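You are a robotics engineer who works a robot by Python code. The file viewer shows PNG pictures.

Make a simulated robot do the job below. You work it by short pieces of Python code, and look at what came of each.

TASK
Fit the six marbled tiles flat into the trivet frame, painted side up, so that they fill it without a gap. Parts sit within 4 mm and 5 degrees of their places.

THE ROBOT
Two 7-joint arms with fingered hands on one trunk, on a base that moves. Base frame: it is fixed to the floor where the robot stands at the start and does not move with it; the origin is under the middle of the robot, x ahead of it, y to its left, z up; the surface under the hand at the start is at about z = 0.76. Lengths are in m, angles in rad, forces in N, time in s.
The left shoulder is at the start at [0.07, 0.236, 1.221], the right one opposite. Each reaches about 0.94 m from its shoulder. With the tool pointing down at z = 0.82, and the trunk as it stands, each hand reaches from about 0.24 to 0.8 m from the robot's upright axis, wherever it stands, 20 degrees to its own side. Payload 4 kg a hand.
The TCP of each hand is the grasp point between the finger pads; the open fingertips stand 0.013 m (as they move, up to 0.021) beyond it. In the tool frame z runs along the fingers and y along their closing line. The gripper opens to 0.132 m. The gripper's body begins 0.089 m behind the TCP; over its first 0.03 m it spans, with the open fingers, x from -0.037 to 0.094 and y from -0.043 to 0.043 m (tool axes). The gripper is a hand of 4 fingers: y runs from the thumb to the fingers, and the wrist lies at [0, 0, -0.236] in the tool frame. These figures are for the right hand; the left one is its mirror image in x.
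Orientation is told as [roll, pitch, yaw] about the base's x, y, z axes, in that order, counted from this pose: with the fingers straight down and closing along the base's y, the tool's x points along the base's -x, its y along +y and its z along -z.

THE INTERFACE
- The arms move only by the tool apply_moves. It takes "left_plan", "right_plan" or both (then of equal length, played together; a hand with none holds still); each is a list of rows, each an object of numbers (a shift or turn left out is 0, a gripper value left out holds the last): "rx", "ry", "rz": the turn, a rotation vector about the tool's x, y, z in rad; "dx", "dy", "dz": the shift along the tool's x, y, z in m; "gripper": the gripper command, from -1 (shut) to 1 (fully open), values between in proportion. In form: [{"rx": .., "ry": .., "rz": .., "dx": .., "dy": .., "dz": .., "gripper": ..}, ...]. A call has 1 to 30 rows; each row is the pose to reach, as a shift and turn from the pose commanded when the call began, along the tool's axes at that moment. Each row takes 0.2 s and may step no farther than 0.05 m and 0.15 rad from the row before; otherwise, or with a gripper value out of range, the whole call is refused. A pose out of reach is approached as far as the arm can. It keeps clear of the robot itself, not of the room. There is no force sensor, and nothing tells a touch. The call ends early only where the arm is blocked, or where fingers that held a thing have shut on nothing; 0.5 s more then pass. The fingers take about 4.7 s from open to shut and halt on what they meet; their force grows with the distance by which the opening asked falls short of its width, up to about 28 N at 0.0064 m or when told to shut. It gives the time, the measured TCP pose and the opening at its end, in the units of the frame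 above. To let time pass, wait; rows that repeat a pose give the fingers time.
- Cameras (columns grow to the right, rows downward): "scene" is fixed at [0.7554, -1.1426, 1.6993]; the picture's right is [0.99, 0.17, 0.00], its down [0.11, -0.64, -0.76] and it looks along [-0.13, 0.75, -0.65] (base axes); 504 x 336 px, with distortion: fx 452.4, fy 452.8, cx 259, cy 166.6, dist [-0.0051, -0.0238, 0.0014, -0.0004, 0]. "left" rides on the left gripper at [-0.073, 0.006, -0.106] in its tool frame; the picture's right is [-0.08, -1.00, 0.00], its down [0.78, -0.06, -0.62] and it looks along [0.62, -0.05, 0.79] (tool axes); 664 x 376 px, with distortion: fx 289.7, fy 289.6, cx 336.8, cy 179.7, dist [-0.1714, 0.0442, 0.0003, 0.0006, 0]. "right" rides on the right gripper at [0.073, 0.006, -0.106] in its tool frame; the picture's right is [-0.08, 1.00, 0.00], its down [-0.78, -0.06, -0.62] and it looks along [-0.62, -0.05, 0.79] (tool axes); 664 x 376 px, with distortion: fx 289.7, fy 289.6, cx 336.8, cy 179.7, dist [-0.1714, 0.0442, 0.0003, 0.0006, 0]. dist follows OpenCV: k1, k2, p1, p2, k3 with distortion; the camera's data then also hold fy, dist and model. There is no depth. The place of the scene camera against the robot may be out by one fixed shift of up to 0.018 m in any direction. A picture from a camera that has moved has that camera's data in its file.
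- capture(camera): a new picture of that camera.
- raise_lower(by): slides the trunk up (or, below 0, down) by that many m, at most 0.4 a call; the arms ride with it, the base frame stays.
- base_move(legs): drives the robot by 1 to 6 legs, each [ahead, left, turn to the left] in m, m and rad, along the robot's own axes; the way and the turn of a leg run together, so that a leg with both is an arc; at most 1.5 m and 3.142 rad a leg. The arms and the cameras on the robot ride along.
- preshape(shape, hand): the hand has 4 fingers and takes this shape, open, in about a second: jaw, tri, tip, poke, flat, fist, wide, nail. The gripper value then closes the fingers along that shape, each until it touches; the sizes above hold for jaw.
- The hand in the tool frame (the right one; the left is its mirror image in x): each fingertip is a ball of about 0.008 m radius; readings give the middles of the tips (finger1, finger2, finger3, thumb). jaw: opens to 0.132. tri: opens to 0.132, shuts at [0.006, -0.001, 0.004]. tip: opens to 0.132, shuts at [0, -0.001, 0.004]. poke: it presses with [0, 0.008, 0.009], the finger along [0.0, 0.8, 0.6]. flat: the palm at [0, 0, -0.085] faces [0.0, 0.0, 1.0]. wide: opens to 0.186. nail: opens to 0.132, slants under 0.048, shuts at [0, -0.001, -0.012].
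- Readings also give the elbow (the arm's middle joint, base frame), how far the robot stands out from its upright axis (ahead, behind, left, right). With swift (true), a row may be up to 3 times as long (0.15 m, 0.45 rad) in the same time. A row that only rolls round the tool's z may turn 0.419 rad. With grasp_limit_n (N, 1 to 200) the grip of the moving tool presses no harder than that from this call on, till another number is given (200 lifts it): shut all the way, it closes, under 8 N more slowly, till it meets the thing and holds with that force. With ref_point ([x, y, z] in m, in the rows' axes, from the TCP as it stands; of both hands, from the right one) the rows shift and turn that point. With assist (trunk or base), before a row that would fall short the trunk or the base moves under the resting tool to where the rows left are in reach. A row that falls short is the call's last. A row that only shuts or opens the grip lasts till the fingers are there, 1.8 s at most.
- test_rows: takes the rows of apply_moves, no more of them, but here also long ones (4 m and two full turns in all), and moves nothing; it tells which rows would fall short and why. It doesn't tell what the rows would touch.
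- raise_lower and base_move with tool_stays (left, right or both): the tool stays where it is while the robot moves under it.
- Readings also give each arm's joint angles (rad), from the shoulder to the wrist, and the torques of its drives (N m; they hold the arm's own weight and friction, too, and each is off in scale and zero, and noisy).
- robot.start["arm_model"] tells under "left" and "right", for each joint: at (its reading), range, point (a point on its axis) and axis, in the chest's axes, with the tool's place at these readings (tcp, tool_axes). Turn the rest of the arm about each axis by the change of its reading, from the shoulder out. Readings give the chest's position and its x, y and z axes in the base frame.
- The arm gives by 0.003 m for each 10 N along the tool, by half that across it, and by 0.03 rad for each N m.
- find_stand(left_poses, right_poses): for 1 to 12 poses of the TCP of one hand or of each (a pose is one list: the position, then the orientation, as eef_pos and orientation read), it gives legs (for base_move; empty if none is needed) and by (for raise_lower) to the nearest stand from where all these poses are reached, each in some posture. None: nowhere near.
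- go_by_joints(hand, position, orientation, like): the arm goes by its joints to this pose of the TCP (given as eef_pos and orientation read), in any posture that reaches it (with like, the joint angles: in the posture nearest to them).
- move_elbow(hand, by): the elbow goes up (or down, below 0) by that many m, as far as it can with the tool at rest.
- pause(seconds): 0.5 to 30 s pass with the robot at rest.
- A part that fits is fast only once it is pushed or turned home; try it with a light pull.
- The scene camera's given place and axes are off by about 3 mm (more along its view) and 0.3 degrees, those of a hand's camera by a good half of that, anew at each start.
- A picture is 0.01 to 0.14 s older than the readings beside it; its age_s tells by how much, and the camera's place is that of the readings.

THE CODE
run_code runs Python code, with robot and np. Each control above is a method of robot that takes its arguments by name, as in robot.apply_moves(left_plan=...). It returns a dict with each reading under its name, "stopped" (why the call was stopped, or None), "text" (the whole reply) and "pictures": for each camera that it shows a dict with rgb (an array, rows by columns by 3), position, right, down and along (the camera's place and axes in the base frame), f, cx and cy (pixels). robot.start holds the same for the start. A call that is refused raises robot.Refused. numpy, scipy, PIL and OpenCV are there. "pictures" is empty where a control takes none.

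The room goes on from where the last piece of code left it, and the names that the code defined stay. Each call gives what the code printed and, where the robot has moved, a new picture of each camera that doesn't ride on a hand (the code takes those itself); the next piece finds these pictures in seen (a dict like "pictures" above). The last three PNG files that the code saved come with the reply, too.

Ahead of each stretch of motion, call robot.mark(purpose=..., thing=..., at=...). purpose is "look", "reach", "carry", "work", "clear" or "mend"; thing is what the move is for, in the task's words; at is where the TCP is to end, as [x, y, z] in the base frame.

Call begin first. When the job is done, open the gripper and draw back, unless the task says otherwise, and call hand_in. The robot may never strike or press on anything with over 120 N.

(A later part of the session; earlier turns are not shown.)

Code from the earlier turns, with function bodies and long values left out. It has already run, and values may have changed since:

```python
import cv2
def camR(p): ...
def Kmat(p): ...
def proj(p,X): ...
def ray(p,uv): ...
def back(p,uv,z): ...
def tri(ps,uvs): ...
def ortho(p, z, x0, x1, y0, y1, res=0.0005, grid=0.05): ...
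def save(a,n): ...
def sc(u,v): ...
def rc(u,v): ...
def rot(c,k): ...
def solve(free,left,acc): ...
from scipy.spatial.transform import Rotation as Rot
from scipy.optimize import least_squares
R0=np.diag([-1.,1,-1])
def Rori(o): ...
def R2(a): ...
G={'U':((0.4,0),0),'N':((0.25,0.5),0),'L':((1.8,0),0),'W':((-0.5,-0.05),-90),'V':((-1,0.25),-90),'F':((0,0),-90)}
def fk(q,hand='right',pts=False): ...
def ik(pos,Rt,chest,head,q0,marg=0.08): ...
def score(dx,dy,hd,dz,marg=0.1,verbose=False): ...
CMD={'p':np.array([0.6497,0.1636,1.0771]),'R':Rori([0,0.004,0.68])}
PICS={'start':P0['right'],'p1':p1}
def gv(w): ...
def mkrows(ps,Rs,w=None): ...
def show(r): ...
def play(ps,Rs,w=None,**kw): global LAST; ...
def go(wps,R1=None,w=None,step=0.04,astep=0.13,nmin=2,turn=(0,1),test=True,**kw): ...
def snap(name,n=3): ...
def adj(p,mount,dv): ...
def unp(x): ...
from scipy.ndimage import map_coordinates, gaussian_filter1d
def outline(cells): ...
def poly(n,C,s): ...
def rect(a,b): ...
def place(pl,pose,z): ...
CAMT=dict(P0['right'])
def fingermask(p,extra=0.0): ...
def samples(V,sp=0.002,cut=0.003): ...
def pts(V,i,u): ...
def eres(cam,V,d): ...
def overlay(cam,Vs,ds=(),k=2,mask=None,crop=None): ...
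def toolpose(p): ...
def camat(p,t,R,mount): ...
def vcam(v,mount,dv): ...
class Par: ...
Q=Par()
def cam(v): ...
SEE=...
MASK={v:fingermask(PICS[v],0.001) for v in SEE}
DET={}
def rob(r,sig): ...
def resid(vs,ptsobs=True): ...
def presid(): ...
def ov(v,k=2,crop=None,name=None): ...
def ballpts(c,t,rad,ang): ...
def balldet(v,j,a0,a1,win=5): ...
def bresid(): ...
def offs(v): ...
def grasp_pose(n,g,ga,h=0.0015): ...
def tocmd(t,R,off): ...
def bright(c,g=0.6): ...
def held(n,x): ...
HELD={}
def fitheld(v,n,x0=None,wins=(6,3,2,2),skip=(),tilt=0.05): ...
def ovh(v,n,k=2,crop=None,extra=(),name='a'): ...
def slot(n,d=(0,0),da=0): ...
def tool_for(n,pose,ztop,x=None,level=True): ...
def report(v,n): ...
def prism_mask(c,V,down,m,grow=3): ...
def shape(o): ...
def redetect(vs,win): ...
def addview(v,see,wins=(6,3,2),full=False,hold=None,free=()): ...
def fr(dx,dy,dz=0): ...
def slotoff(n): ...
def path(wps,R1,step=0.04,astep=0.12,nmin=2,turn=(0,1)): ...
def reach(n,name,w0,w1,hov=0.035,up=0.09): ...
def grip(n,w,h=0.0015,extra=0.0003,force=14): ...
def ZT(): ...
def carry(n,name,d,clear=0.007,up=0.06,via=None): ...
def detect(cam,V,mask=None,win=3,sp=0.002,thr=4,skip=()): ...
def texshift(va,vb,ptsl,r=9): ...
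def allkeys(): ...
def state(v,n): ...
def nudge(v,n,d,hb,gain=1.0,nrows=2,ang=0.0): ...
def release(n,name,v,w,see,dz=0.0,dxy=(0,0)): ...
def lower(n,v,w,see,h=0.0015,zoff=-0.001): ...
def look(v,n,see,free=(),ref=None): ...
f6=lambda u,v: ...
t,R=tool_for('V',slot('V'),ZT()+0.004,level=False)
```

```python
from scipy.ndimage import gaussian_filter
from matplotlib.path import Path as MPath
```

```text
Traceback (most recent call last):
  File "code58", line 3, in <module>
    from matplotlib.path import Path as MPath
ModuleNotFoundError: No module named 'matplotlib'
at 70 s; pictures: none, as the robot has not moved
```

```python
from scipy.ndimage import gaussian_filter
def heldpts(n,x,P2):
    V=np.c_[P2-np.array(G[n][0])*Q['C'],np.zeros(len(P2))]
    Rn=R0@Rot.from_euler('z',-np.radians(G[n][1])).as_matrix()
    return V@(Rot.from_rotvec(x[3:]).as_matrix()@Rn).T+x[:3]
def track(n,va,xa,vb,ch=0,verbose=True):
    c=adj(CAMT,Q['mount'],np.zeros(6)); pl=(poly(n,Q['C'],Q['s'])*1000).astype(np.float32)
    g=np.array([(x,y) for x in np.arange(-80,110,0.7) for y in np.arange(-50,80,0.7)])
    g=g[[cv2.pointPolygonTest(pl,(float(x),float(y)),True)>1.8 for x,y in g]]/1000
    uv=proj(c,heldpts(n,xa,g)); ok=(uv[:,1]>6)&(uv[:,1]<340); g,uv=g[ok],uv[ok]
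    m=fingermask(PICS[va],.001)|fingermask(PICS[vb],.001); ok=m[uv[:,1].astype(int),uv[:,0].astype(int)]==0; g,uv=g[ok],uv[ok]
    f=lambda v:gaussian_filter(np.log(PICS[v]['rgb'][...,ch]+25.),0.7)
    Ia,Ib=f(va),f(vb); a=map_coordinates(Ia,uv.T[::-1],order=1)
    key=(np.floor(g/0.0075+0.001)@[1000,1]).astype(int); blocks=[]
    for k in np.unique(key):
        i=np.where(key==k)[0]
        if len(i)<30: continue
        B,_=np.linalg.qr(np.c_[np.ones(len(i)),g[i]]); ar=a[i]-B@(B.T@a[i])
        if ar.std()>0.04: blocks.append((i,B,ar/np.linalg.norm(ar)))
    def res(x):
        b=map_coordinates(Ib,proj(c,heldpts(n,x,g)).T[::-1],order=1); out=[(x-xa)/[.002,.002,.002,.01,.02,.02]*0.03]
        for i,B,ar in blocks:
            br=b[i]-B@(B.T@b[i]); e=br/np.linalg.norm(br)-ar; out.append(e/np.sqrt(1+(e@e)/0.15))
        return np.concatenate(out)
    s=least_squares(res,xa,x_scale=1e-3)
    if verbose: print('track',vb,len(blocks),(s.x*1e3).round(2),'cost/blk',round(2*s.cost/len(blocks),3))
    return s.x
xg=fitheld('V_grip','V',x0=[0.0001,-0.002,0.0007,0.002,0.001,0.004],tilt=0.002)
for v in ('V_up','V_over','V_2'): x=track('V','V_grip',xg,v)
PICS['V_2']['held']=x; HELD['V']=x; report('V_2','V')
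c=cam('V_2'); t,R=c['T']; Vh=held('V',x)@R.T+t
save(overlay(bright(c,0.5),[Vh],[],k=5,crop=(200,0,480,220)),'a.png')
save(overlay(bright(c,0.5),[],[],k=5,crop=(200,0,480,220)),'b.png')
```

```text
held V [ 0.0002 -0.002   0.0003  0.0025 -0.0005  0.0048] sd [0.0002 0.0001 0.0003 0.0018 0.0019 0.0023] res 0.42 122
track V_up 26 [ 0.28 -1.13 -0.23 10.22 -7.41  3.82] cost/blk 0.007
track V_over 26 [ 0.23 -1.3  -0.44 19.28 -5.99  6.02] cost/blk 0.032
track V_2 26 [ 0.24 -1.29 -0.43 20.4  -6.6   6.06] cost/blk 0.033
tile off slot (frame axes, mm) [-1.97  0.02] angle deg -0.81 bottom over rim mm [10.9  9.1  8.9  9.5  9.6 10.8]
  tip bottoms over rim [17.4 12.1 14.4 12.7]
at 70 s; pictures: a.png, b.png
```

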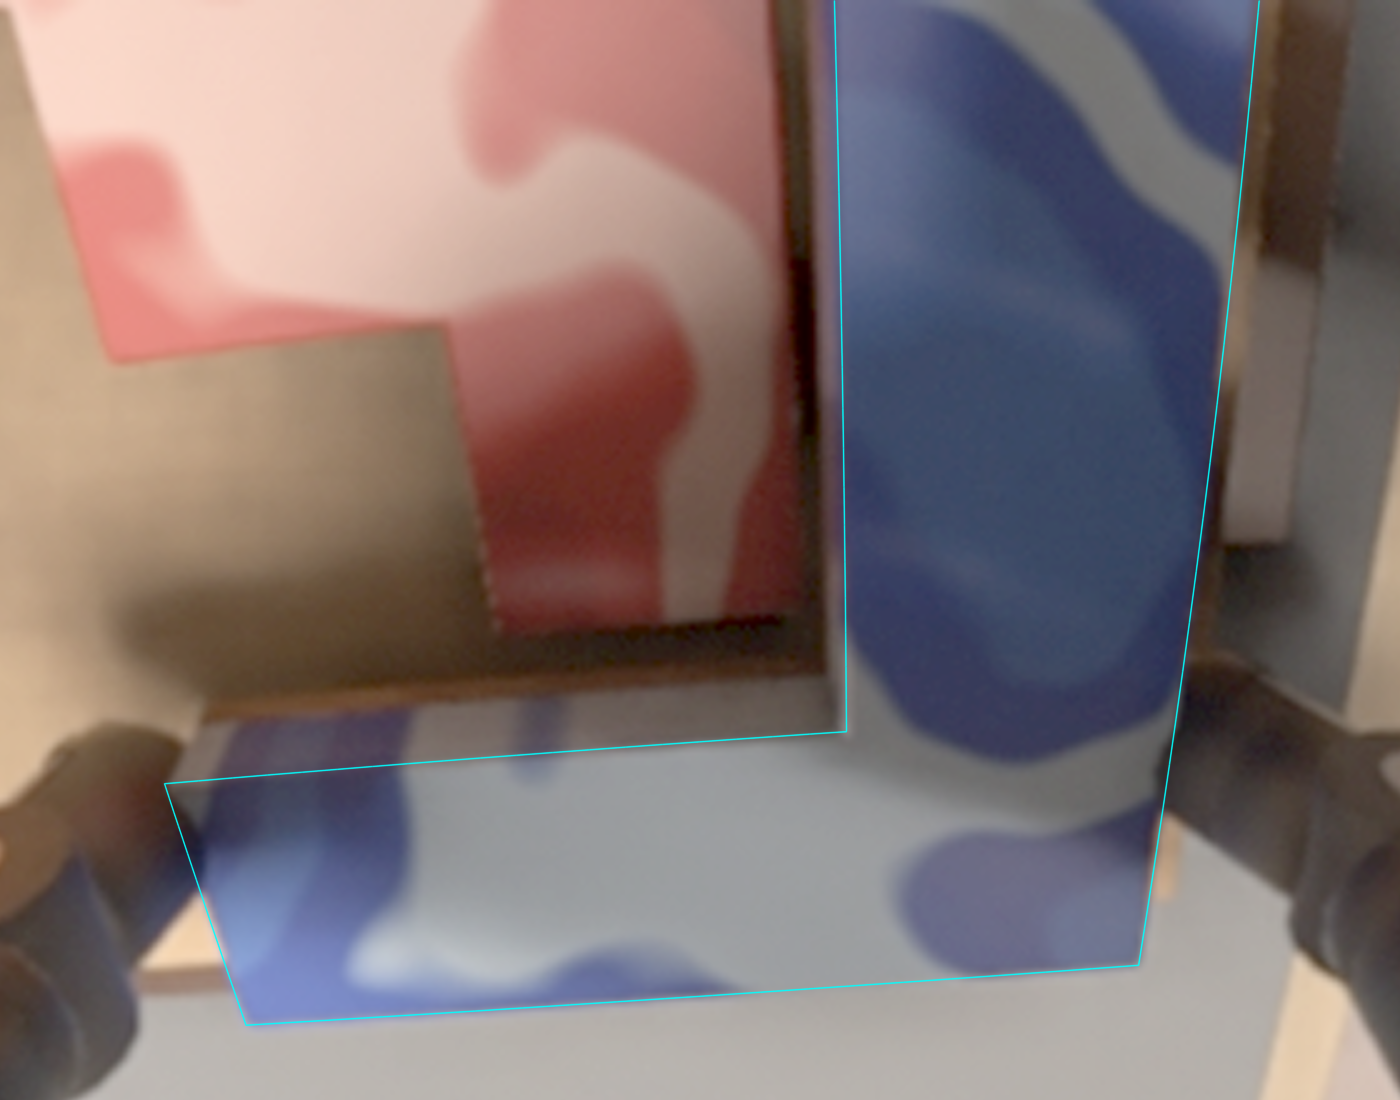

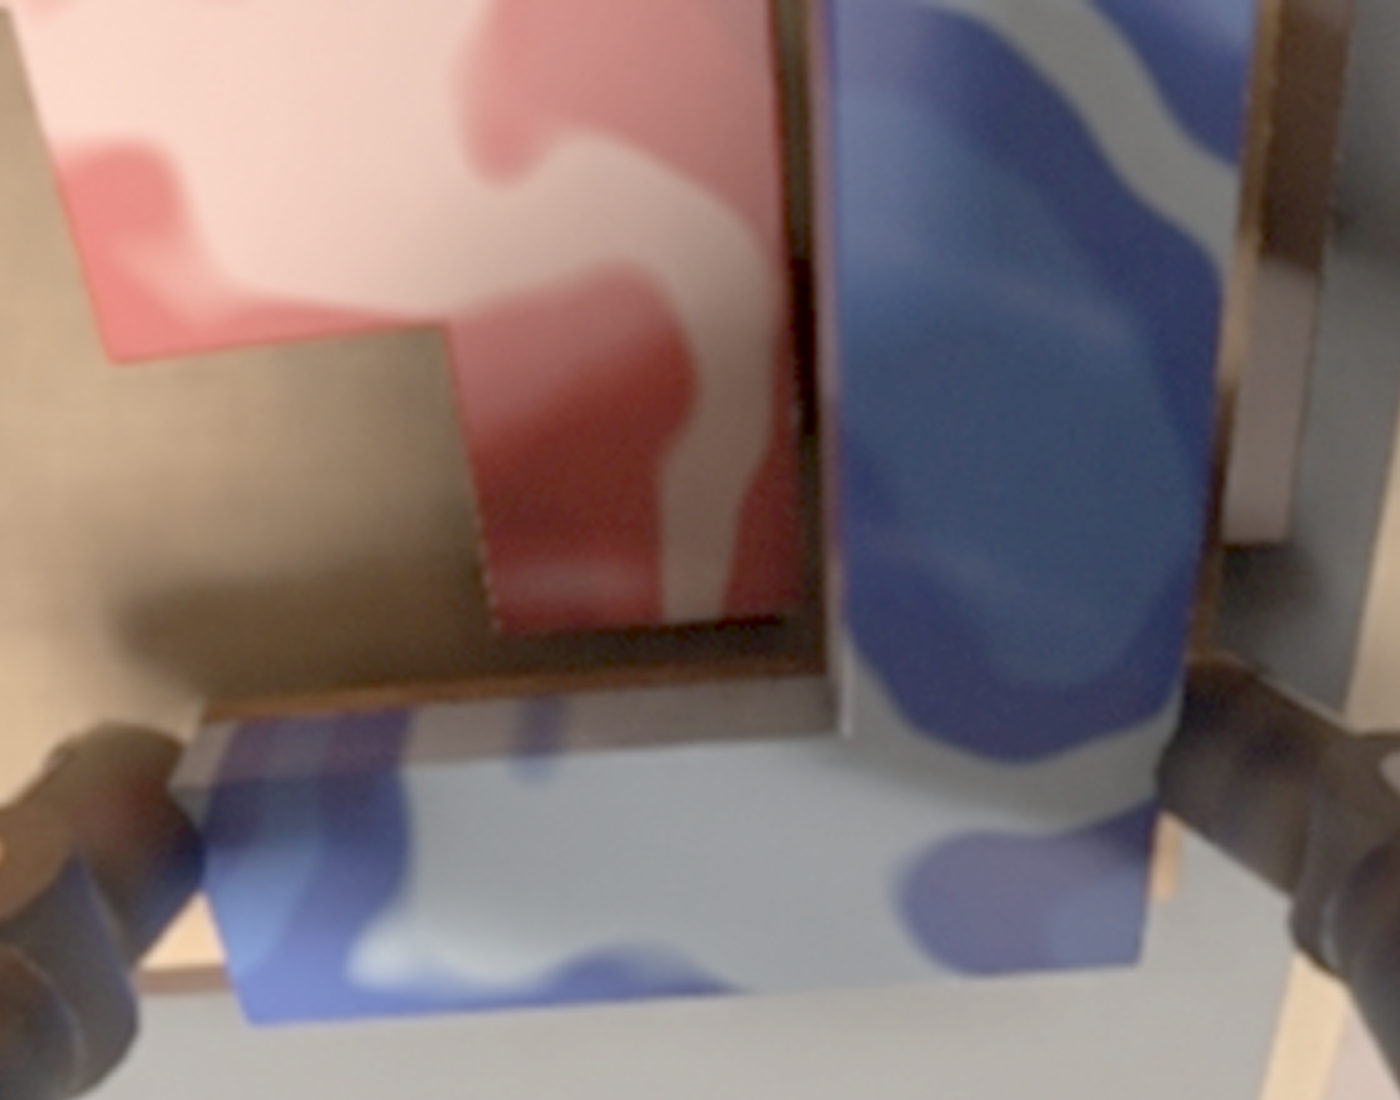

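```python
Q.add('pW',slot('W',(-0.0003,-0.0016)),[.005,.005,.05])
def lookt(v,n,see,va,xa,ch=0,free=(),take=True,wins=(5,3,2)):
    if take: snap(v)
    x=track(n,va,xa,v,ch); HELD[n]=x; PICS[v]['held']=x; DET[v,'held']=None
    Q.add('v'+v,np.zeros(6),[.0006]*3+[.0015]*3); SEE[v]=see
    MASK[v]=prism_mask(adj(CAMT,Q['mount'],np.zeros(6)),held(n,x),np.array([0,0,Q['T']]),fingermask(PICS[v],0.001))
    for win in wins: redetect([v],win); Q.solve(['v'+v]+list(free),lambda:resid([v]))
    print(v,'dv',Q['v'+v].round(4),{o:(len(DET[v,o]['i']),round(float(np.mean(np.abs(eres(cam(v),shape(o),DET[v,o])))),2)) for o in SEE[v] if DET[v,o]},'offs',np.round(offs(v),4).tolist())
    report(v,n); ovh(v,n,name='a')
lookt('V_2','V',['fi','fo','pW','pL'],'V_grip',xg,take=False,free=['pW']); slotoff('W')
nudge('V_2','V',(-0.0008,0.0),0.003,nrows=3,gain=0.85,ang=-0.002)
lookt('V_3','V',['fi','fo','pW','pL'],'V_grip',xg)
```

```text
track V_2 26 [ 0.24 -1.29 -0.43 20.4  -6.6   6.06] cost/blk 0.033
V_2 dv [-0.      0.0011  0.0007 -0.0006  0.0002  0.0013] {'fi': (9, 0.19), 'fo': (37, 0.06), 'pW': (54, 0.43), 'pL': (50, 0.37)} offs [[-0.0024, 0.0003, 0.0012], [-0.0019, 0.0026, -0.0008]]
tile off slot (frame axes, mm) [-2.38  0.59] angle deg -0.79 bottom over rim mm [11.4  9.6  9.5 10.1 10.2 11.3]
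  tip bottoms over rim [18.  12.7 15.  13.2]
W off slot mm [-0.42 -1.39] deg 0.25
nudge mm [ 1.35 -0.5 ] -7.34 deg 0.67
t 71.2 stopped None | cmd [ 0.5446 -0.1927  0.7984] [-0.002  0.003  1.523] | meas [0.5427, -0.1939, 0.7982] [0.002, 0.005, 1.518] w 0.0901
   tips [[0.0237, 0.0856, -0.0004], [-0.0006, 0.0479, 0.0048], [-0.0233, 0.0781, 0.0024], [-0.0003, -0.0527, 0.0029]] 
   q [0.614, 2.091, -1.552, 2.279, -0.642, -0.15, -0.717] tq [-1.88, 12.93, 3.76, 0.61, -0.07, 0.01, -0.05] chest [0.0996, 0.1189, 1.2211]
track V_3 26 [ 0.23 -1.3  -0.46 20.24 -4.54  5.98] cost/blk 0.032
V_3 dv [-0.0004  0.0008  0.0007 -0.0004 -0.0007  0.0009] {'fi': (9, 0.13), 'fo': (58, 0.1), 'pW': (30, 0.42), 'pL': (50, 0.39)} offs [[-0.002, 0.001, 0.0001], [-0.0015, 0.0032, -0.0038]]
tile off slot (frame axes, mm) [-0.5   0.76] angle deg -0.28 bottom over rim mm [2.9 1.2 1.2 1.8 1.8 2.9]
  tip bottoms over rim [9.6 4.3 6.6 4.7]
at 71 s; pictures: scene, r.png, a.png
```

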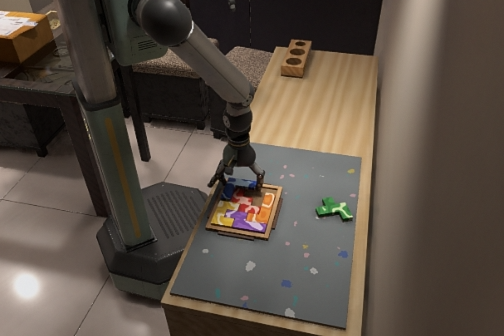

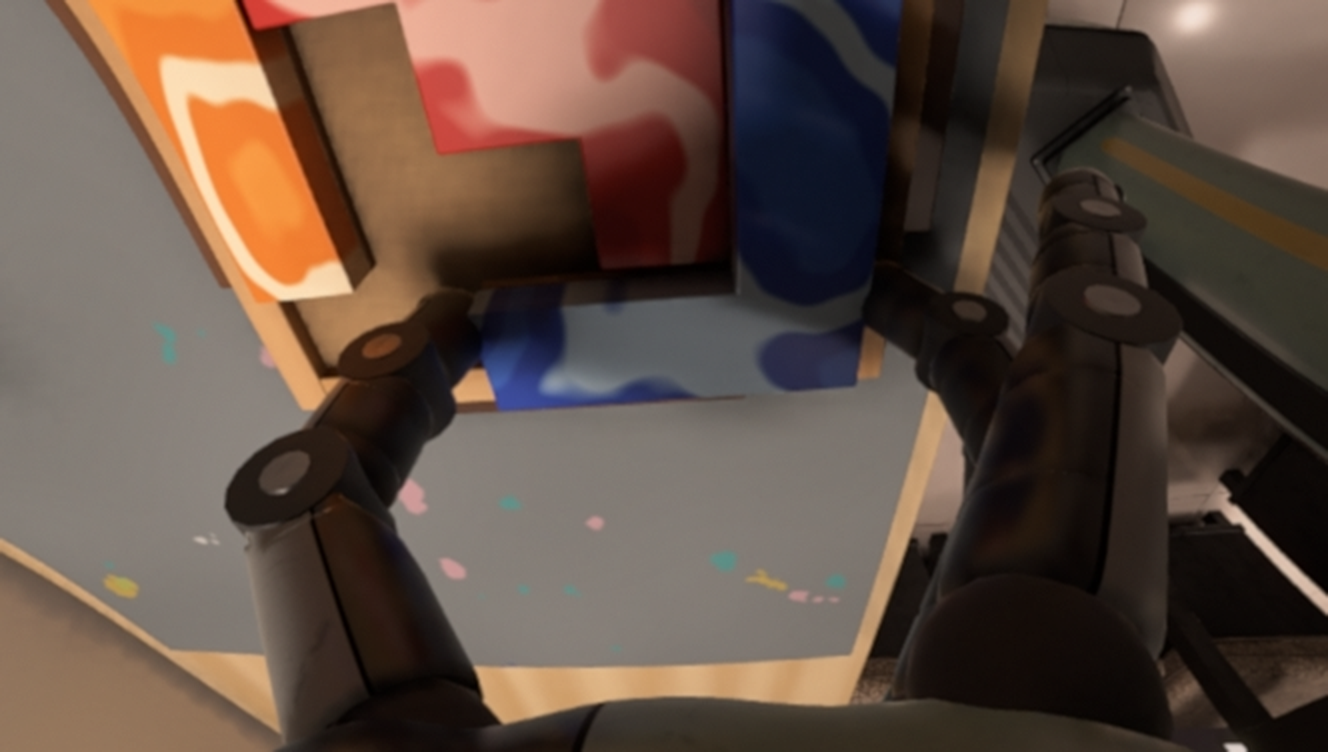

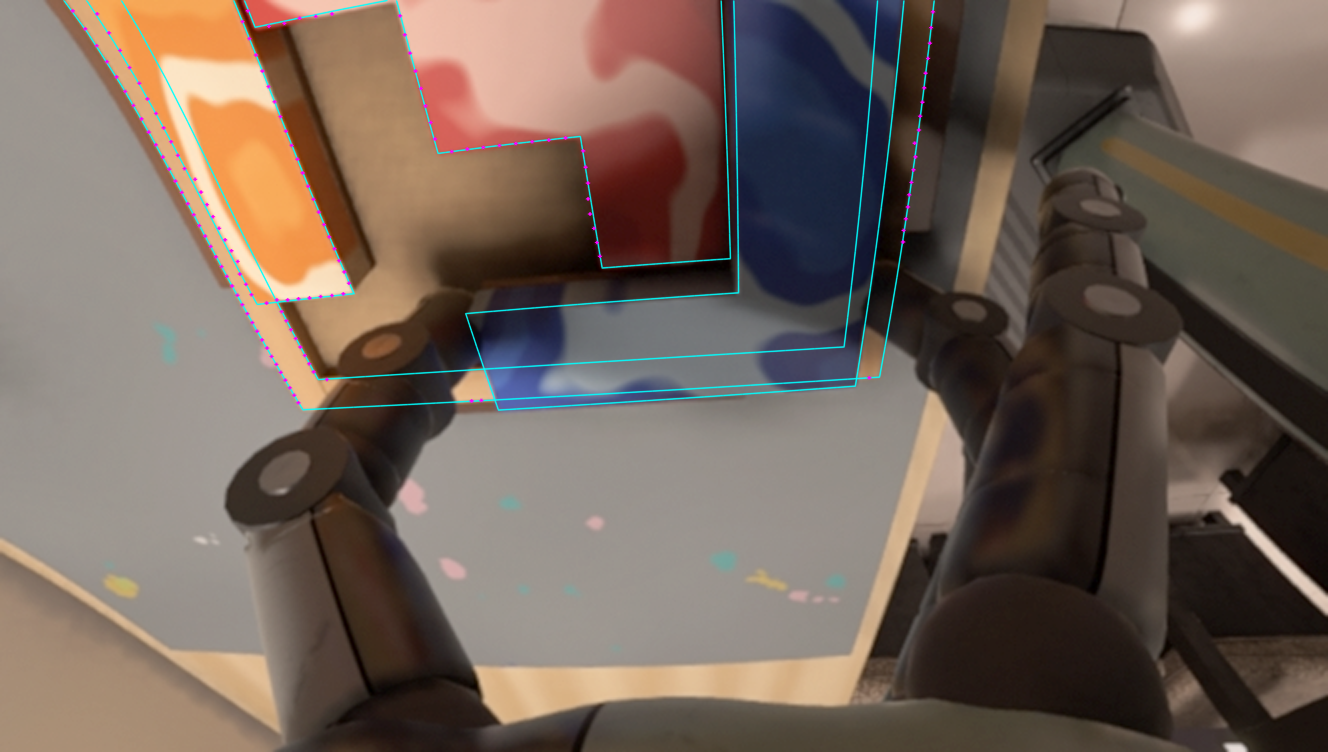

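```python
p0=CMD['p'].copy()
r=play([p0+fr(0,-0.0003,-0.0022),p0+fr(0,-0.0003,-0.0042)],[CMD['R']]*2)
lookt('V_4','V',['fi','fo','pW','pL'],'V_grip',xg)
```

```text
t 71.8 stopped None | cmd [ 0.5446 -0.193   0.7942] [-0.002  0.003  1.523] | meas [0.541, -0.1938, 0.7951] [0.004, 0.005, 1.518] w 0.0901
   tips [[0.0237, 0.0856, -0.0004], [-0.0006, 0.0479, 0.0048], [-0.0233, 0.0781, 0.0024], [-0.0003, -0.0527, 0.0029]] 
   q [0.613, 2.082, -1.559, 2.272, -0.637, -0.154, -0.721] tq [-1.45, 13.88, 3.84, 0.72, 0.0, 0.04, -0.01] chest [0.0995, 0.1189, 1.2211]
track V_4 26 [ 0.25 -1.34 -0.54 18.99 -6.31  4.85] cost/blk 0.032
V_4 dv [ 0.0005  0.0008  0.0004 -0.0003 -0.0005  0.0008] {'fi': (9, 0.1), 'fo': (60, 0.12), 'pW': (32, 0.67), 'pL': (51, 0.35)} offs [[-0.0025, 0.0008, 0.001], [-0.0029, 0.0045, -0.0037]]
tile off slot (frame axes, mm) [-0.99  0.23] angle deg -0.21 bottom over rim mm [-0.4 -1.8 -1.9 -1.4 -1.4 -0.4]
  tip bottoms over rim [6.5 1.  3.4 1.4]
at 72 s; pictures: scene, r.png, a.png
```

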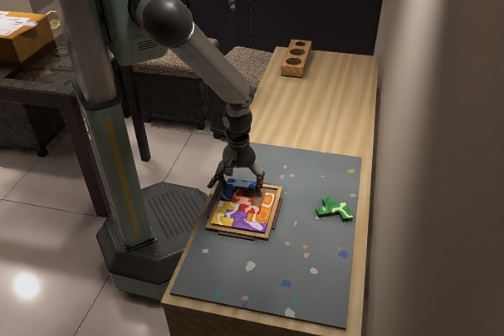

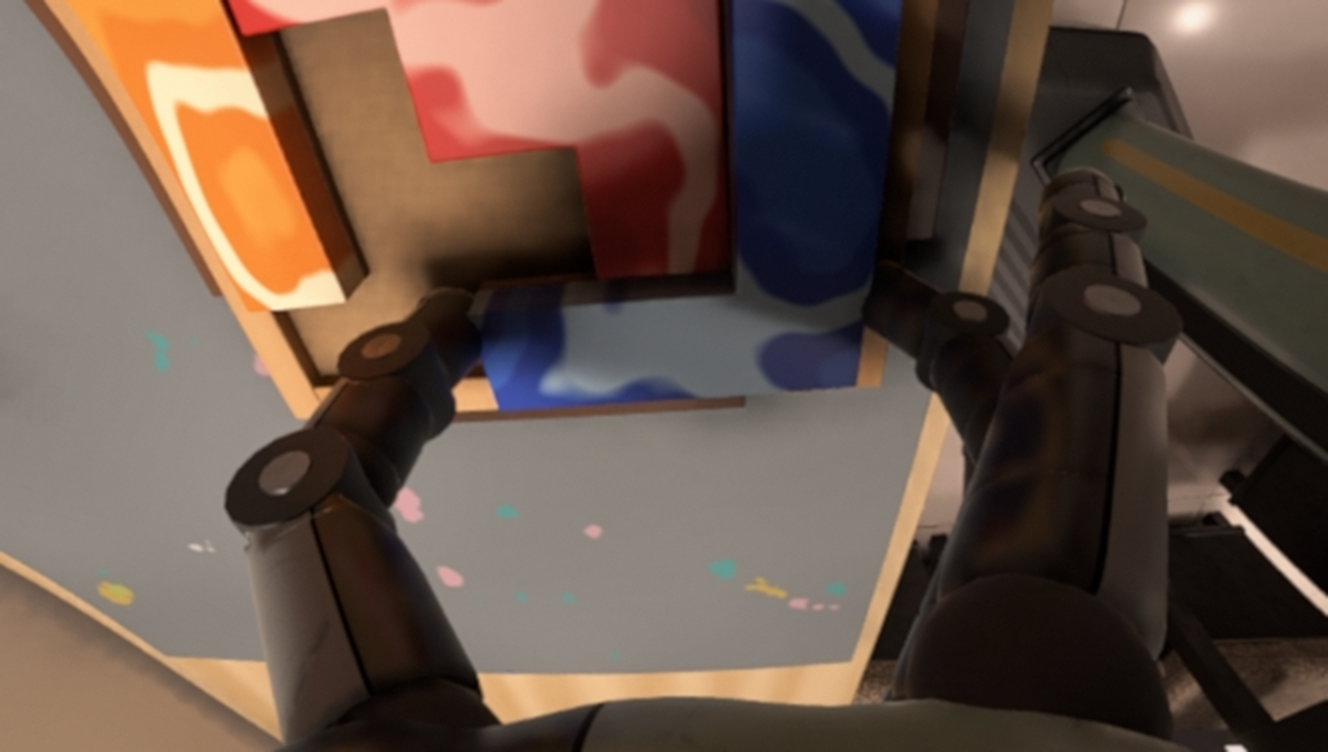

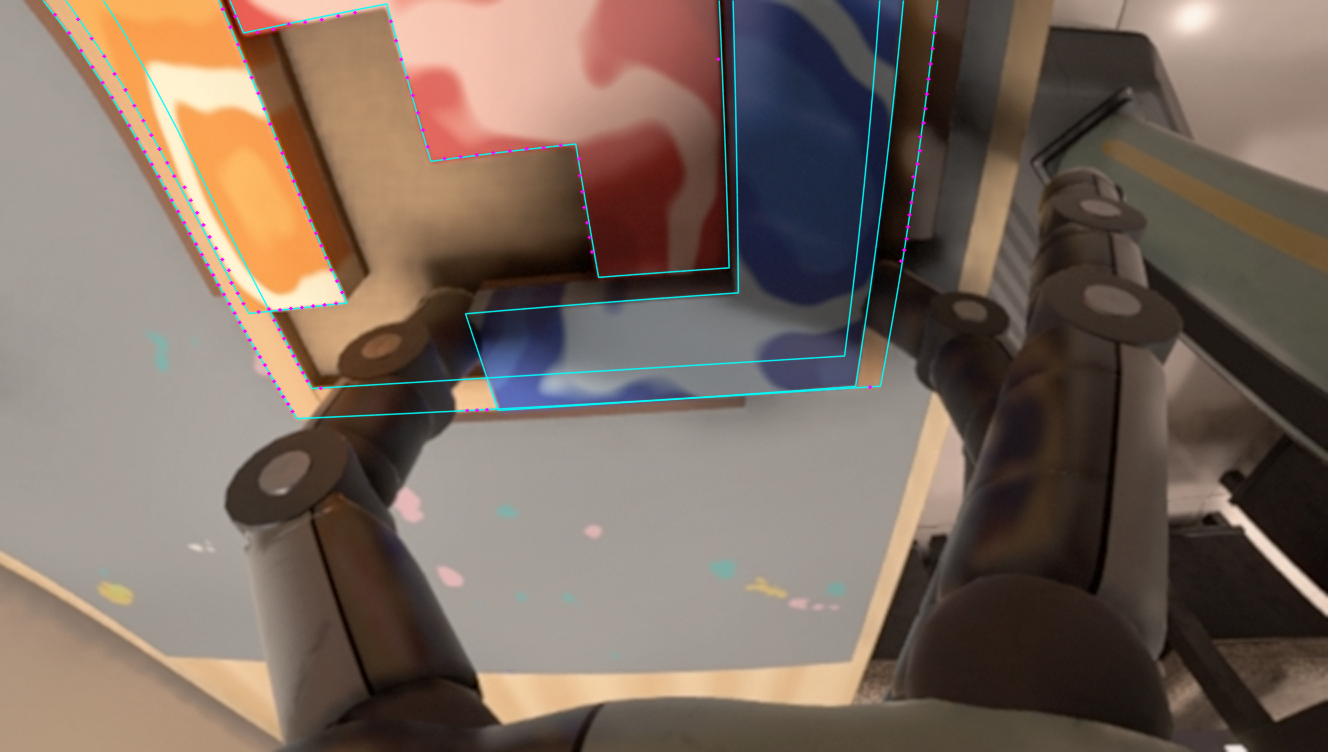

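```python
p0=CMD['p'].copy()
r=play([p0+fr(0.0001,0.0004,-0.0013)],[CMD['R']])
lookt('V_5','V',['fi','fo','pW','pL'],'V_grip',xg)
D,a,h=state('V_5','V')
if h<-0.0017 and np.abs(HELD['V'][3:5]-[0.019,-0.006]).max()<0.012:
    release('V','blue tile','V_5',0.099,['fi','fo','pW','pL'])
```

```text
t 72.4 stopped None | cmd [ 0.5447 -0.1926  0.7929] [-0.002  0.003  1.523] | meas [0.5417, -0.1918, 0.7956] [0.009, 0.007, 1.52] w 0.0901
   tips [[0.0237, 0.0856, -0.0004], [-0.0006, 0.0479, 0.0048], [-0.0233, 0.0781, 0.0024], [-0.0003, -0.0527, 0.0029]] 
   q [0.611, 2.077, -1.552, 2.267, -0.644, -0.147, -0.717] tq [-1.19, 12.33, 3.59, 0.93, 0.62, -0.21, -0.06] chest [0.0998, 0.1202, 1.2207]
track V_5 26 [ 0.23 -1.23 -0.6  17.69 -7.32  5.48] cost/blk 0.031
V_5 dv [ 0.0006  0.0001 -0.0007 -0.0001 -0.0005  0.0005] {'fi': (9, 0.07), 'fo': (58, 0.13), 'pW': (30, 0.59), 'pL': (50, 0.35)} offs [[-0.0024, 0.0006, 0.0018], [-0.0027, 0.0106, -0.0017]]
tile off slot (frame axes, mm) [-0.88  0.42] angle deg -0.13 bottom over rim mm [-1.1 -1.9 -2.  -1.8 -1.7 -1.2]
  tip bottoms over rim [6.5 0.9 3.4 0.6]
at 72 s; pictures: scene, r.png, a.png
```

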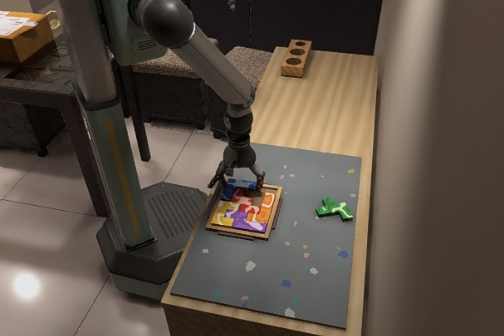

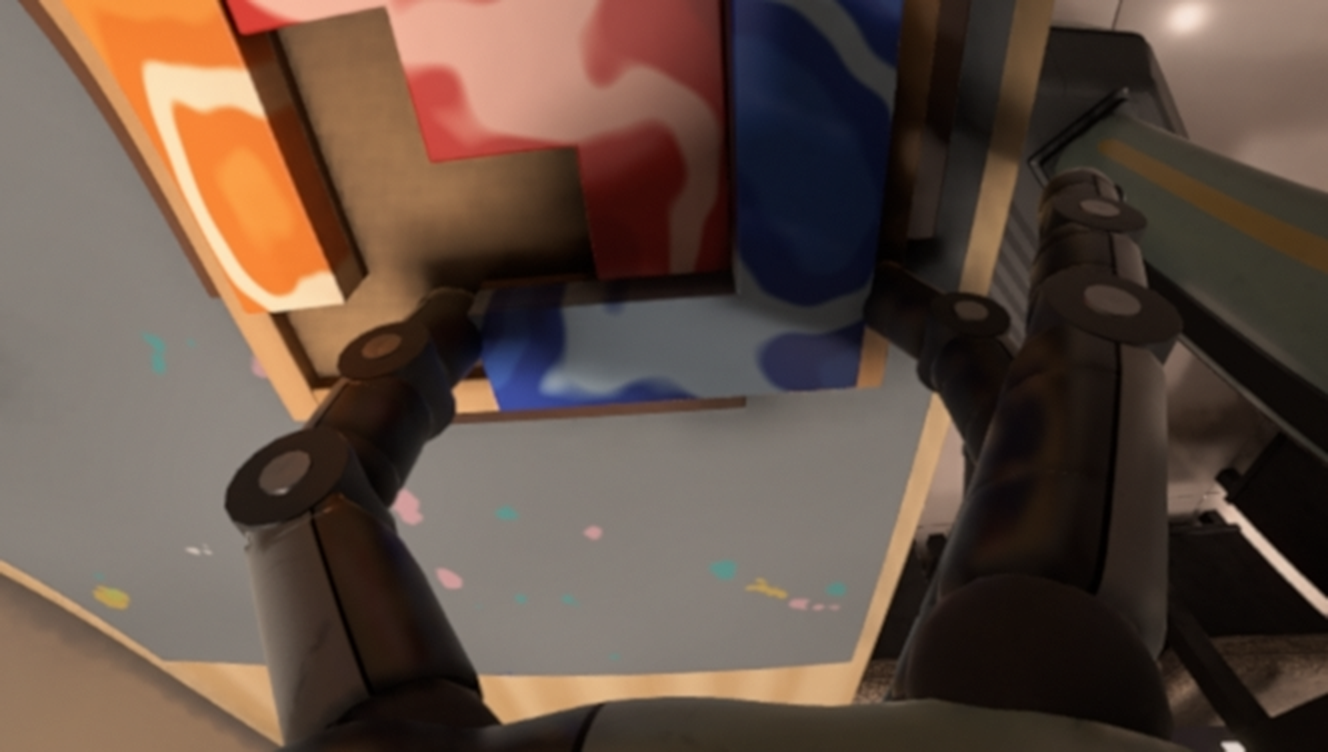

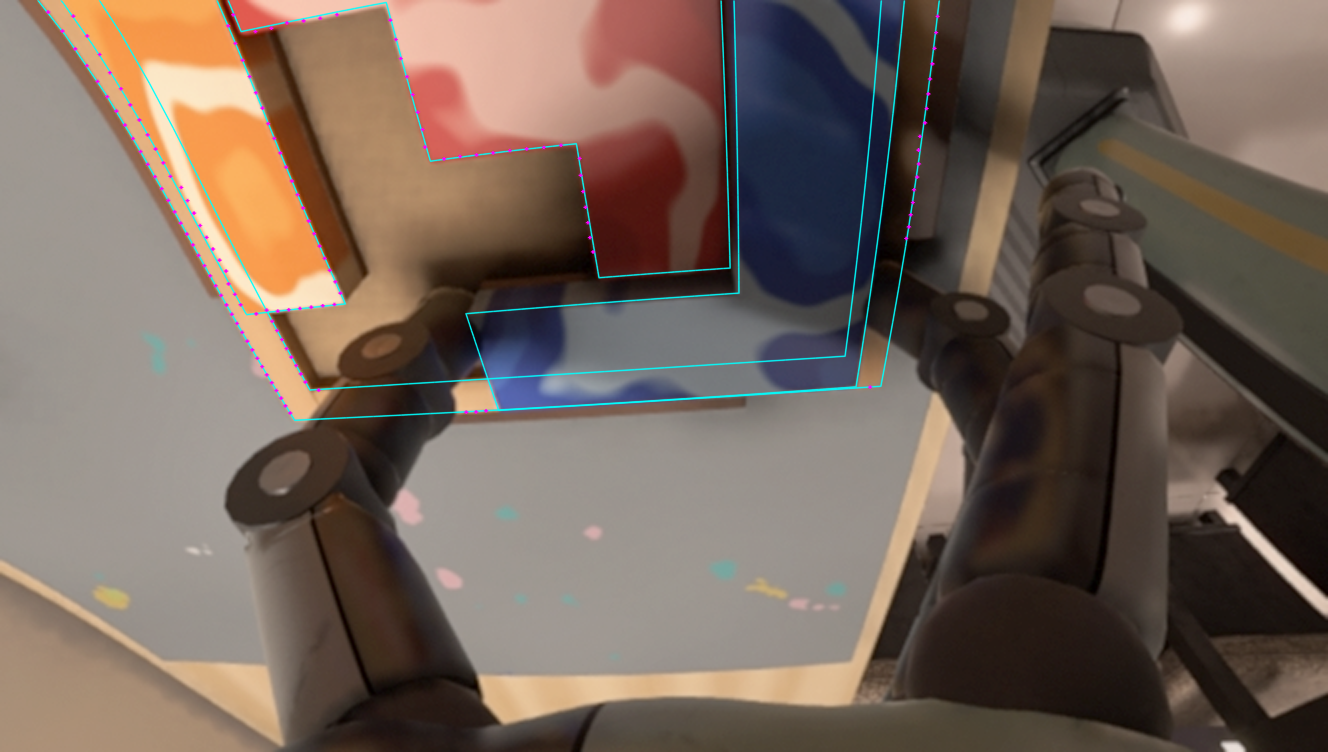

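```python
release('V','blue tile','V_5',0.099,['fi','fo','pW','pL'],dz=0.0014,dxy=(0.0002,0.0))
```

```text
t 74.1 stopped None | cmd [ 0.5449 -0.1926  0.7943] [-0.002  0.003  1.523] | meas [0.5431, -0.1921, 0.7942] [-0.002, 0.003, 1.517] w 0.1035
   tips [[0.0237, 0.0941, -0.0048], [-0.0002, 0.0573, 0.0045], [-0.0231, 0.0937, -0.0056], [-0.0006, -0.0582, 0.004]] 
   q [0.613, 2.082, -1.559, 2.276, -0.632, -0.159, -0.721] tq [-1.11, 14.29, 3.93, 1.16, -0.06, -0.04, -0.07] chest [0.1003, 0.1201, 1.2207]
V_rel dv [-0.0016  0.0011  0.0003 -0.0003 -0.0002  0.0013] {'fi': (11, 0.22), 'fo': (95, 0.13), 'pW': (53, 0.67), 'pL': (50, 0.43), 'pV': (52, 0.23)}
  offs [[-0.0023, 0.0016, 0.0006], [-0.0009, 0.0006, -0.0037]] [('pV', [0.5115, -0.1819, 3.0884])]
V off slot mm [-3.34  0.95] deg -0.01
at 74 s; pictures: scene, r.png, a.png
```

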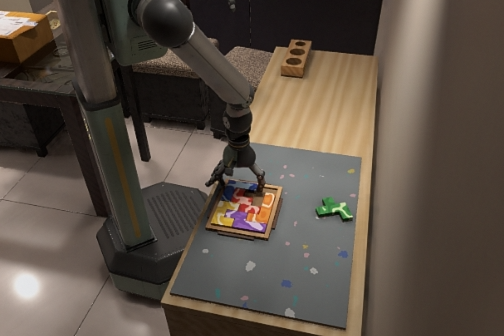

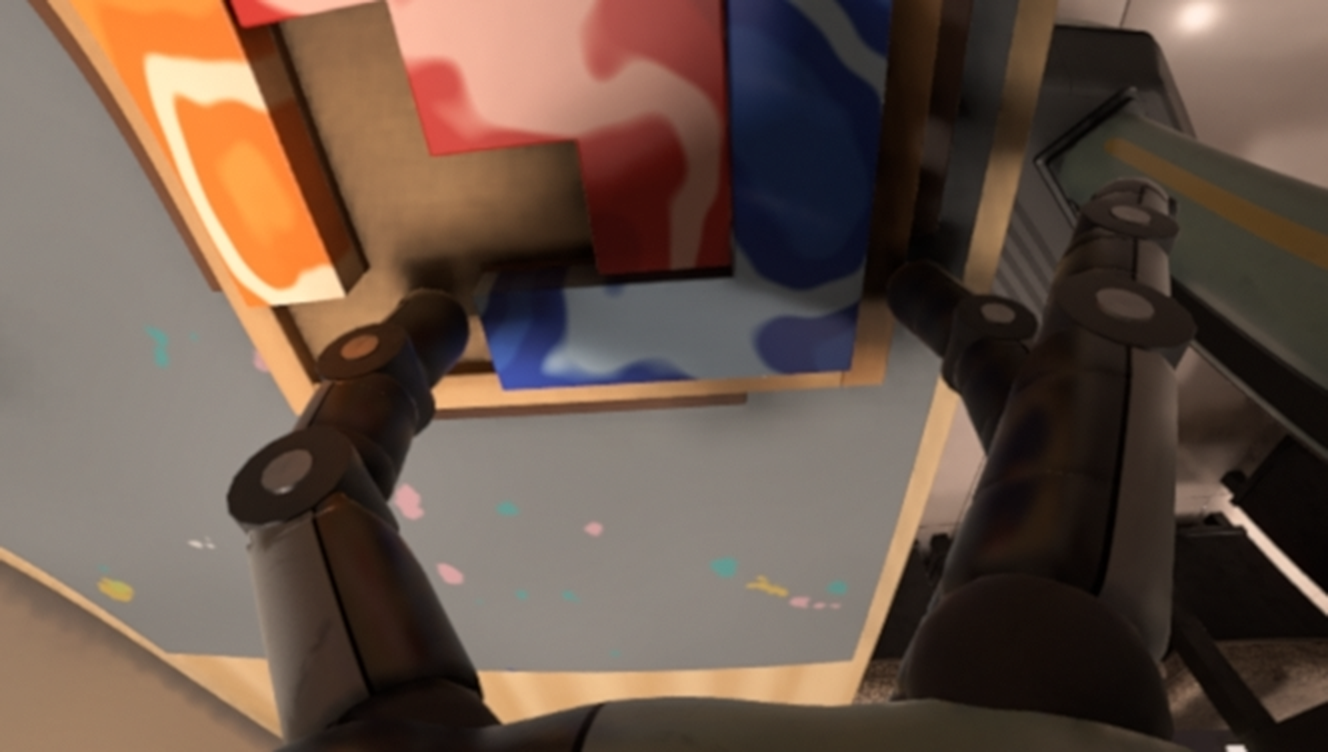

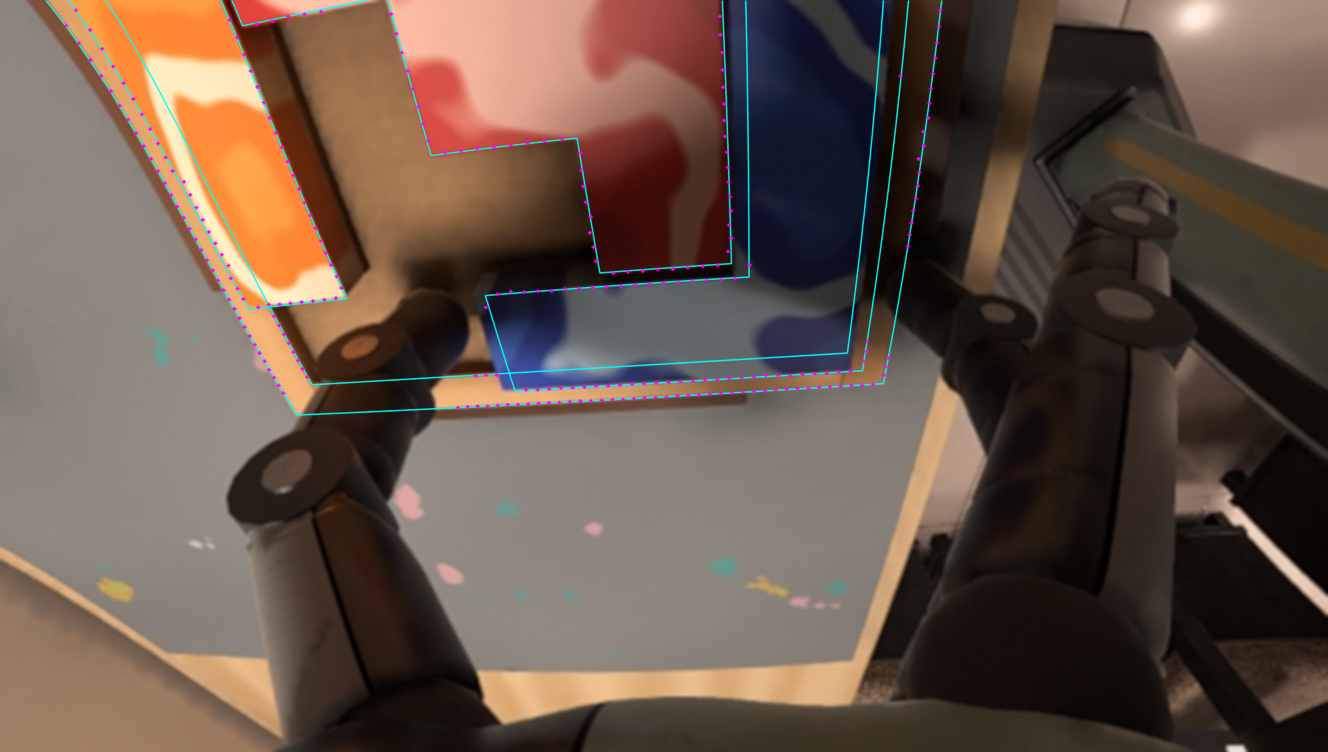

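```python
import inspect
_ls=least_squares
def track_from(n,va,xa,vb,x0,ch=0):
    global least_squares
    least_squares=lambda f,x,**k:_ls(f,x0,**k)
    try: return track(n,va,xa,vb,ch)
    finally: least_squares=_ls
x=track_from('V','V_grip',xg,'V_rel',np.array([0.0,-0.0012,0.005,0,0,0.0]))
PICS['V_rel']['held']=x; report('V_rel','V'); D,a,h=state('V_rel','V'); print('floor',(Q['hf']-Q['hr'])*1e3)
Q.add('pV',slot('V',D,a),[.001,.001,.01])
addview('V_rel',['fi','fo','pW','pL','pV'],free=['pV','pW','pL'],wins=(2,1.5)); [slotoff(n) for n in 'VWL']; report('V_rel','V')
save(overlay(bright(cam('V_rel')),[shape(o) for o in SEE['V_rel']],[],k=4,crop=(90,0,480,220)),'a.png')
```

```text
track V_rel 26 [ 1.22 -1.6   5.2   4.48 -0.14  6.7 ] cost/blk 0.027
tile off slot (frame axes, mm) [-0.28  0.45] angle deg -0.32 bottom over rim mm [-7.  -7.5 -7.1 -7.  -7.2 -6.9]
  tip bottoms over rim [10.2  0.9 10.8  0.2]
floor -7.308829760670053
V_rel dv [-0.0015  0.0011  0.0003  0.      0.0006  0.0009] {'fi': (9, 0.2), 'fo': (93, 0.14), 'pW': (37, 0.44), 'pL': (27, 0.64), 'pV': (45, 0.25)}
  offs [[-0.0022, 0.0015, 0.0006], [-0.0006, 0.0014, -0.0041]] [('pV', [0.5143, -0.182, 3.0863]), ('pW', [0.5699, -0.2475, -0.0535]), ('pL', [0.6332, -0.2175, 4.6281])]
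V off slot mm [-0.55  0.93] deg -0.13
W off slot mm [-1.52 -1.4 ] deg -0.03
L off slot mm [-1.64  2.32] deg -1.79
tile off slot (frame axes, mm) [-0.17  0.41] angle deg -0.35 bottom over rim mm [-7.  -7.4 -7.1 -7.  -7.2 -6.9]
  tip bottoms over rim [10.3  0.9 10.9  0.2]
at 74 s; pictures: a.png
```

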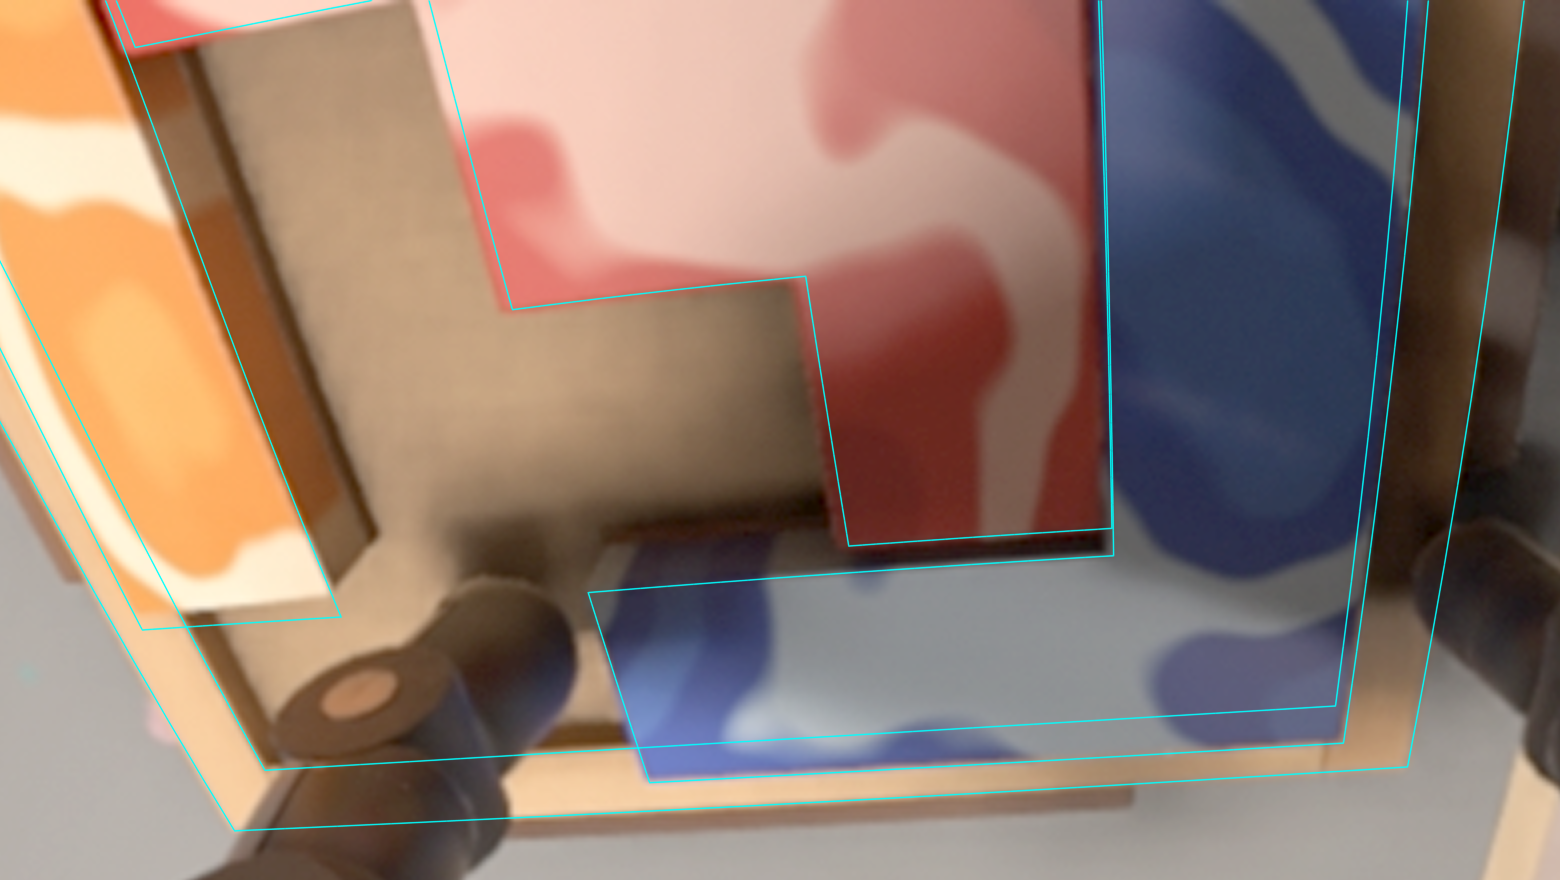

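```python
def setp(n,d,deg):
    s0=slot(n,(0,0),np.radians(deg)); pl=poly(n,Q['C'],Q['s'])
    s0[:2]+=place(pl,slot(n),0)[:,:2].mean(0)-place(pl,s0,0)[:,:2].mean(0)+fr(*np.array(d)/1e3)[:2]
    Q.add('p'+n,s0,[.0004,.0004,.005])
setp('L',(0.74,-0.44),0.39); setp('W',(-0.4,-1.4),0.1); setp('V',(-0.4,0.7),-0.2); setp('N',(-0.3,-0.8),0.3)
TILT={'F':-0.02}
def grasp_pose(n,g,ga,h=0.0015):
    tp=Q['t'+n]; xy=tp[:2]+R2(tp[2])@np.array(g)*Q['C']
    return np.array([*xy,Q['zm']+Q['T']+h]),Rori([0,0,tp[2]+np.radians(ga)])@Rot.from_euler('x',TILT.get(n,0)).as_matrix()
OFF=(np.array([-0.0017,0.0003,0.0]),np.array([0.001,0.0005,0.0]))
r=reach('F','green tile',0.101,0.101,hov=0.03,up=0.065)
p=snap('F_hover'); addview('F_hover',['tF'],wins=(6,3,2),free=['tF']); ov('F_hover',name='r')
print('want',grasp_pose('F',*G['F'])[0],'is',cam('F_hover')['T'][0],Q['tF'])
```

```text
10 every row is in reach
right fingertips at the last pose, as now bent (base frame): [[0.734, -0.29, 0.823], [0.761, -0.254, 0.812], [0.718, -0.247, 0.822], [0.867, -0.21, 0.811]]
t 76.6 stopped None | cmd [ 0.8154 -0.2325  0.8162] [2.000e-02 1.000e-03 1.964e+00] | meas [0.8132, -0.2327, 0.817] [0.015, -0.005, 1.964] w 0.1025
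   tips [[0.0232, 0.1017, -0.0118], [-0.0001, 0.0588, 0.0057], [-0.023, 0.1002, -0.0095], [0.0007, -0.0607, 0.0043]] 
   q [0.445, 1.543, -0.721, 1.162, -1.321, 0.086, -1.667] tq [6.15, 20.62, 6.63, -0.1, 0.01, -0.14, -0.07] chest [0.1, 0.1187, 1.221]
F_hover dv [-0.      0.     -0.0001 -0.0001 -0.0001 -0.    ] {'tF': (100, 0.31)}
  offs [[-0.0023, -0.0001, 0.001], [0.0065, -0.0022, -0.0004]] [('tF', [0.8136, -0.2323, 0.3907])]
want [ 0.81359223 -0.23231464  0.78615572] is [ 0.81309404 -0.23266699  0.81710926] [ 0.81359223 -0.23231464  0.3906602 ]
at 77 s; pictures: scene, r.png
```

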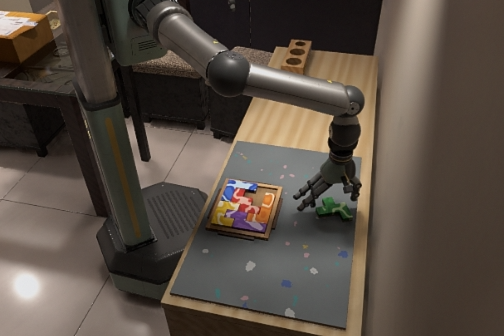

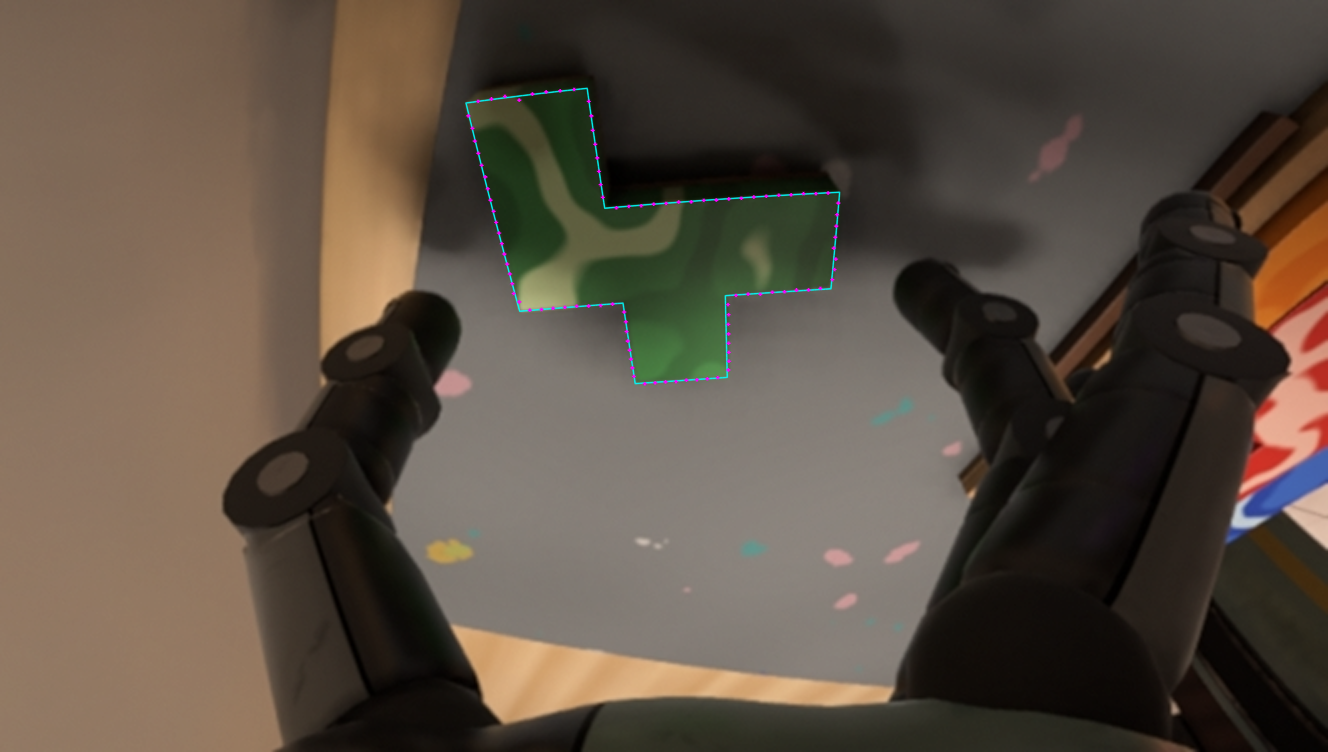

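```python
lower('F','F_hover',0.098,['tF'],h=0.0022,zoff=0.0)
```

```text
t 77.8 stopped None | cmd [ 0.8156 -0.2324  0.7869] [0.022 0.003 1.962] | meas [0.815, -0.2316, 0.7871] [0.02, 0.004, 1.964] w 0.0955
   tips [[0.0232, 0.1017, -0.0118], [-0.0003, 0.0573, 0.0039], [-0.0231, 0.1019, -0.0124], [0.0002, -0.0577, 0.0026]] 
   q [0.428, 1.494, -0.737, 1.122, -1.278, 0.061, -1.679] tq [7.4, 20.56, 6.79, 0.0, -0.08, -0.18, -0.01] chest [0.1004, 0.1187, 1.221]
F_at dv [-0.0012  0.0005 -0.0003 -0.0001  0.     -0.0003] {'tF': (96, 0.36)}
  offs [[-0.002, 0.0005, 0.0007], [-0.0004, -0.0017, 0.0018]] []
err in tool axes mm [-0.38 -0.2  -0.71] rot [-0.0008  0.0042 -0.0019]
at 78 s; pictures: scene, r.png
```

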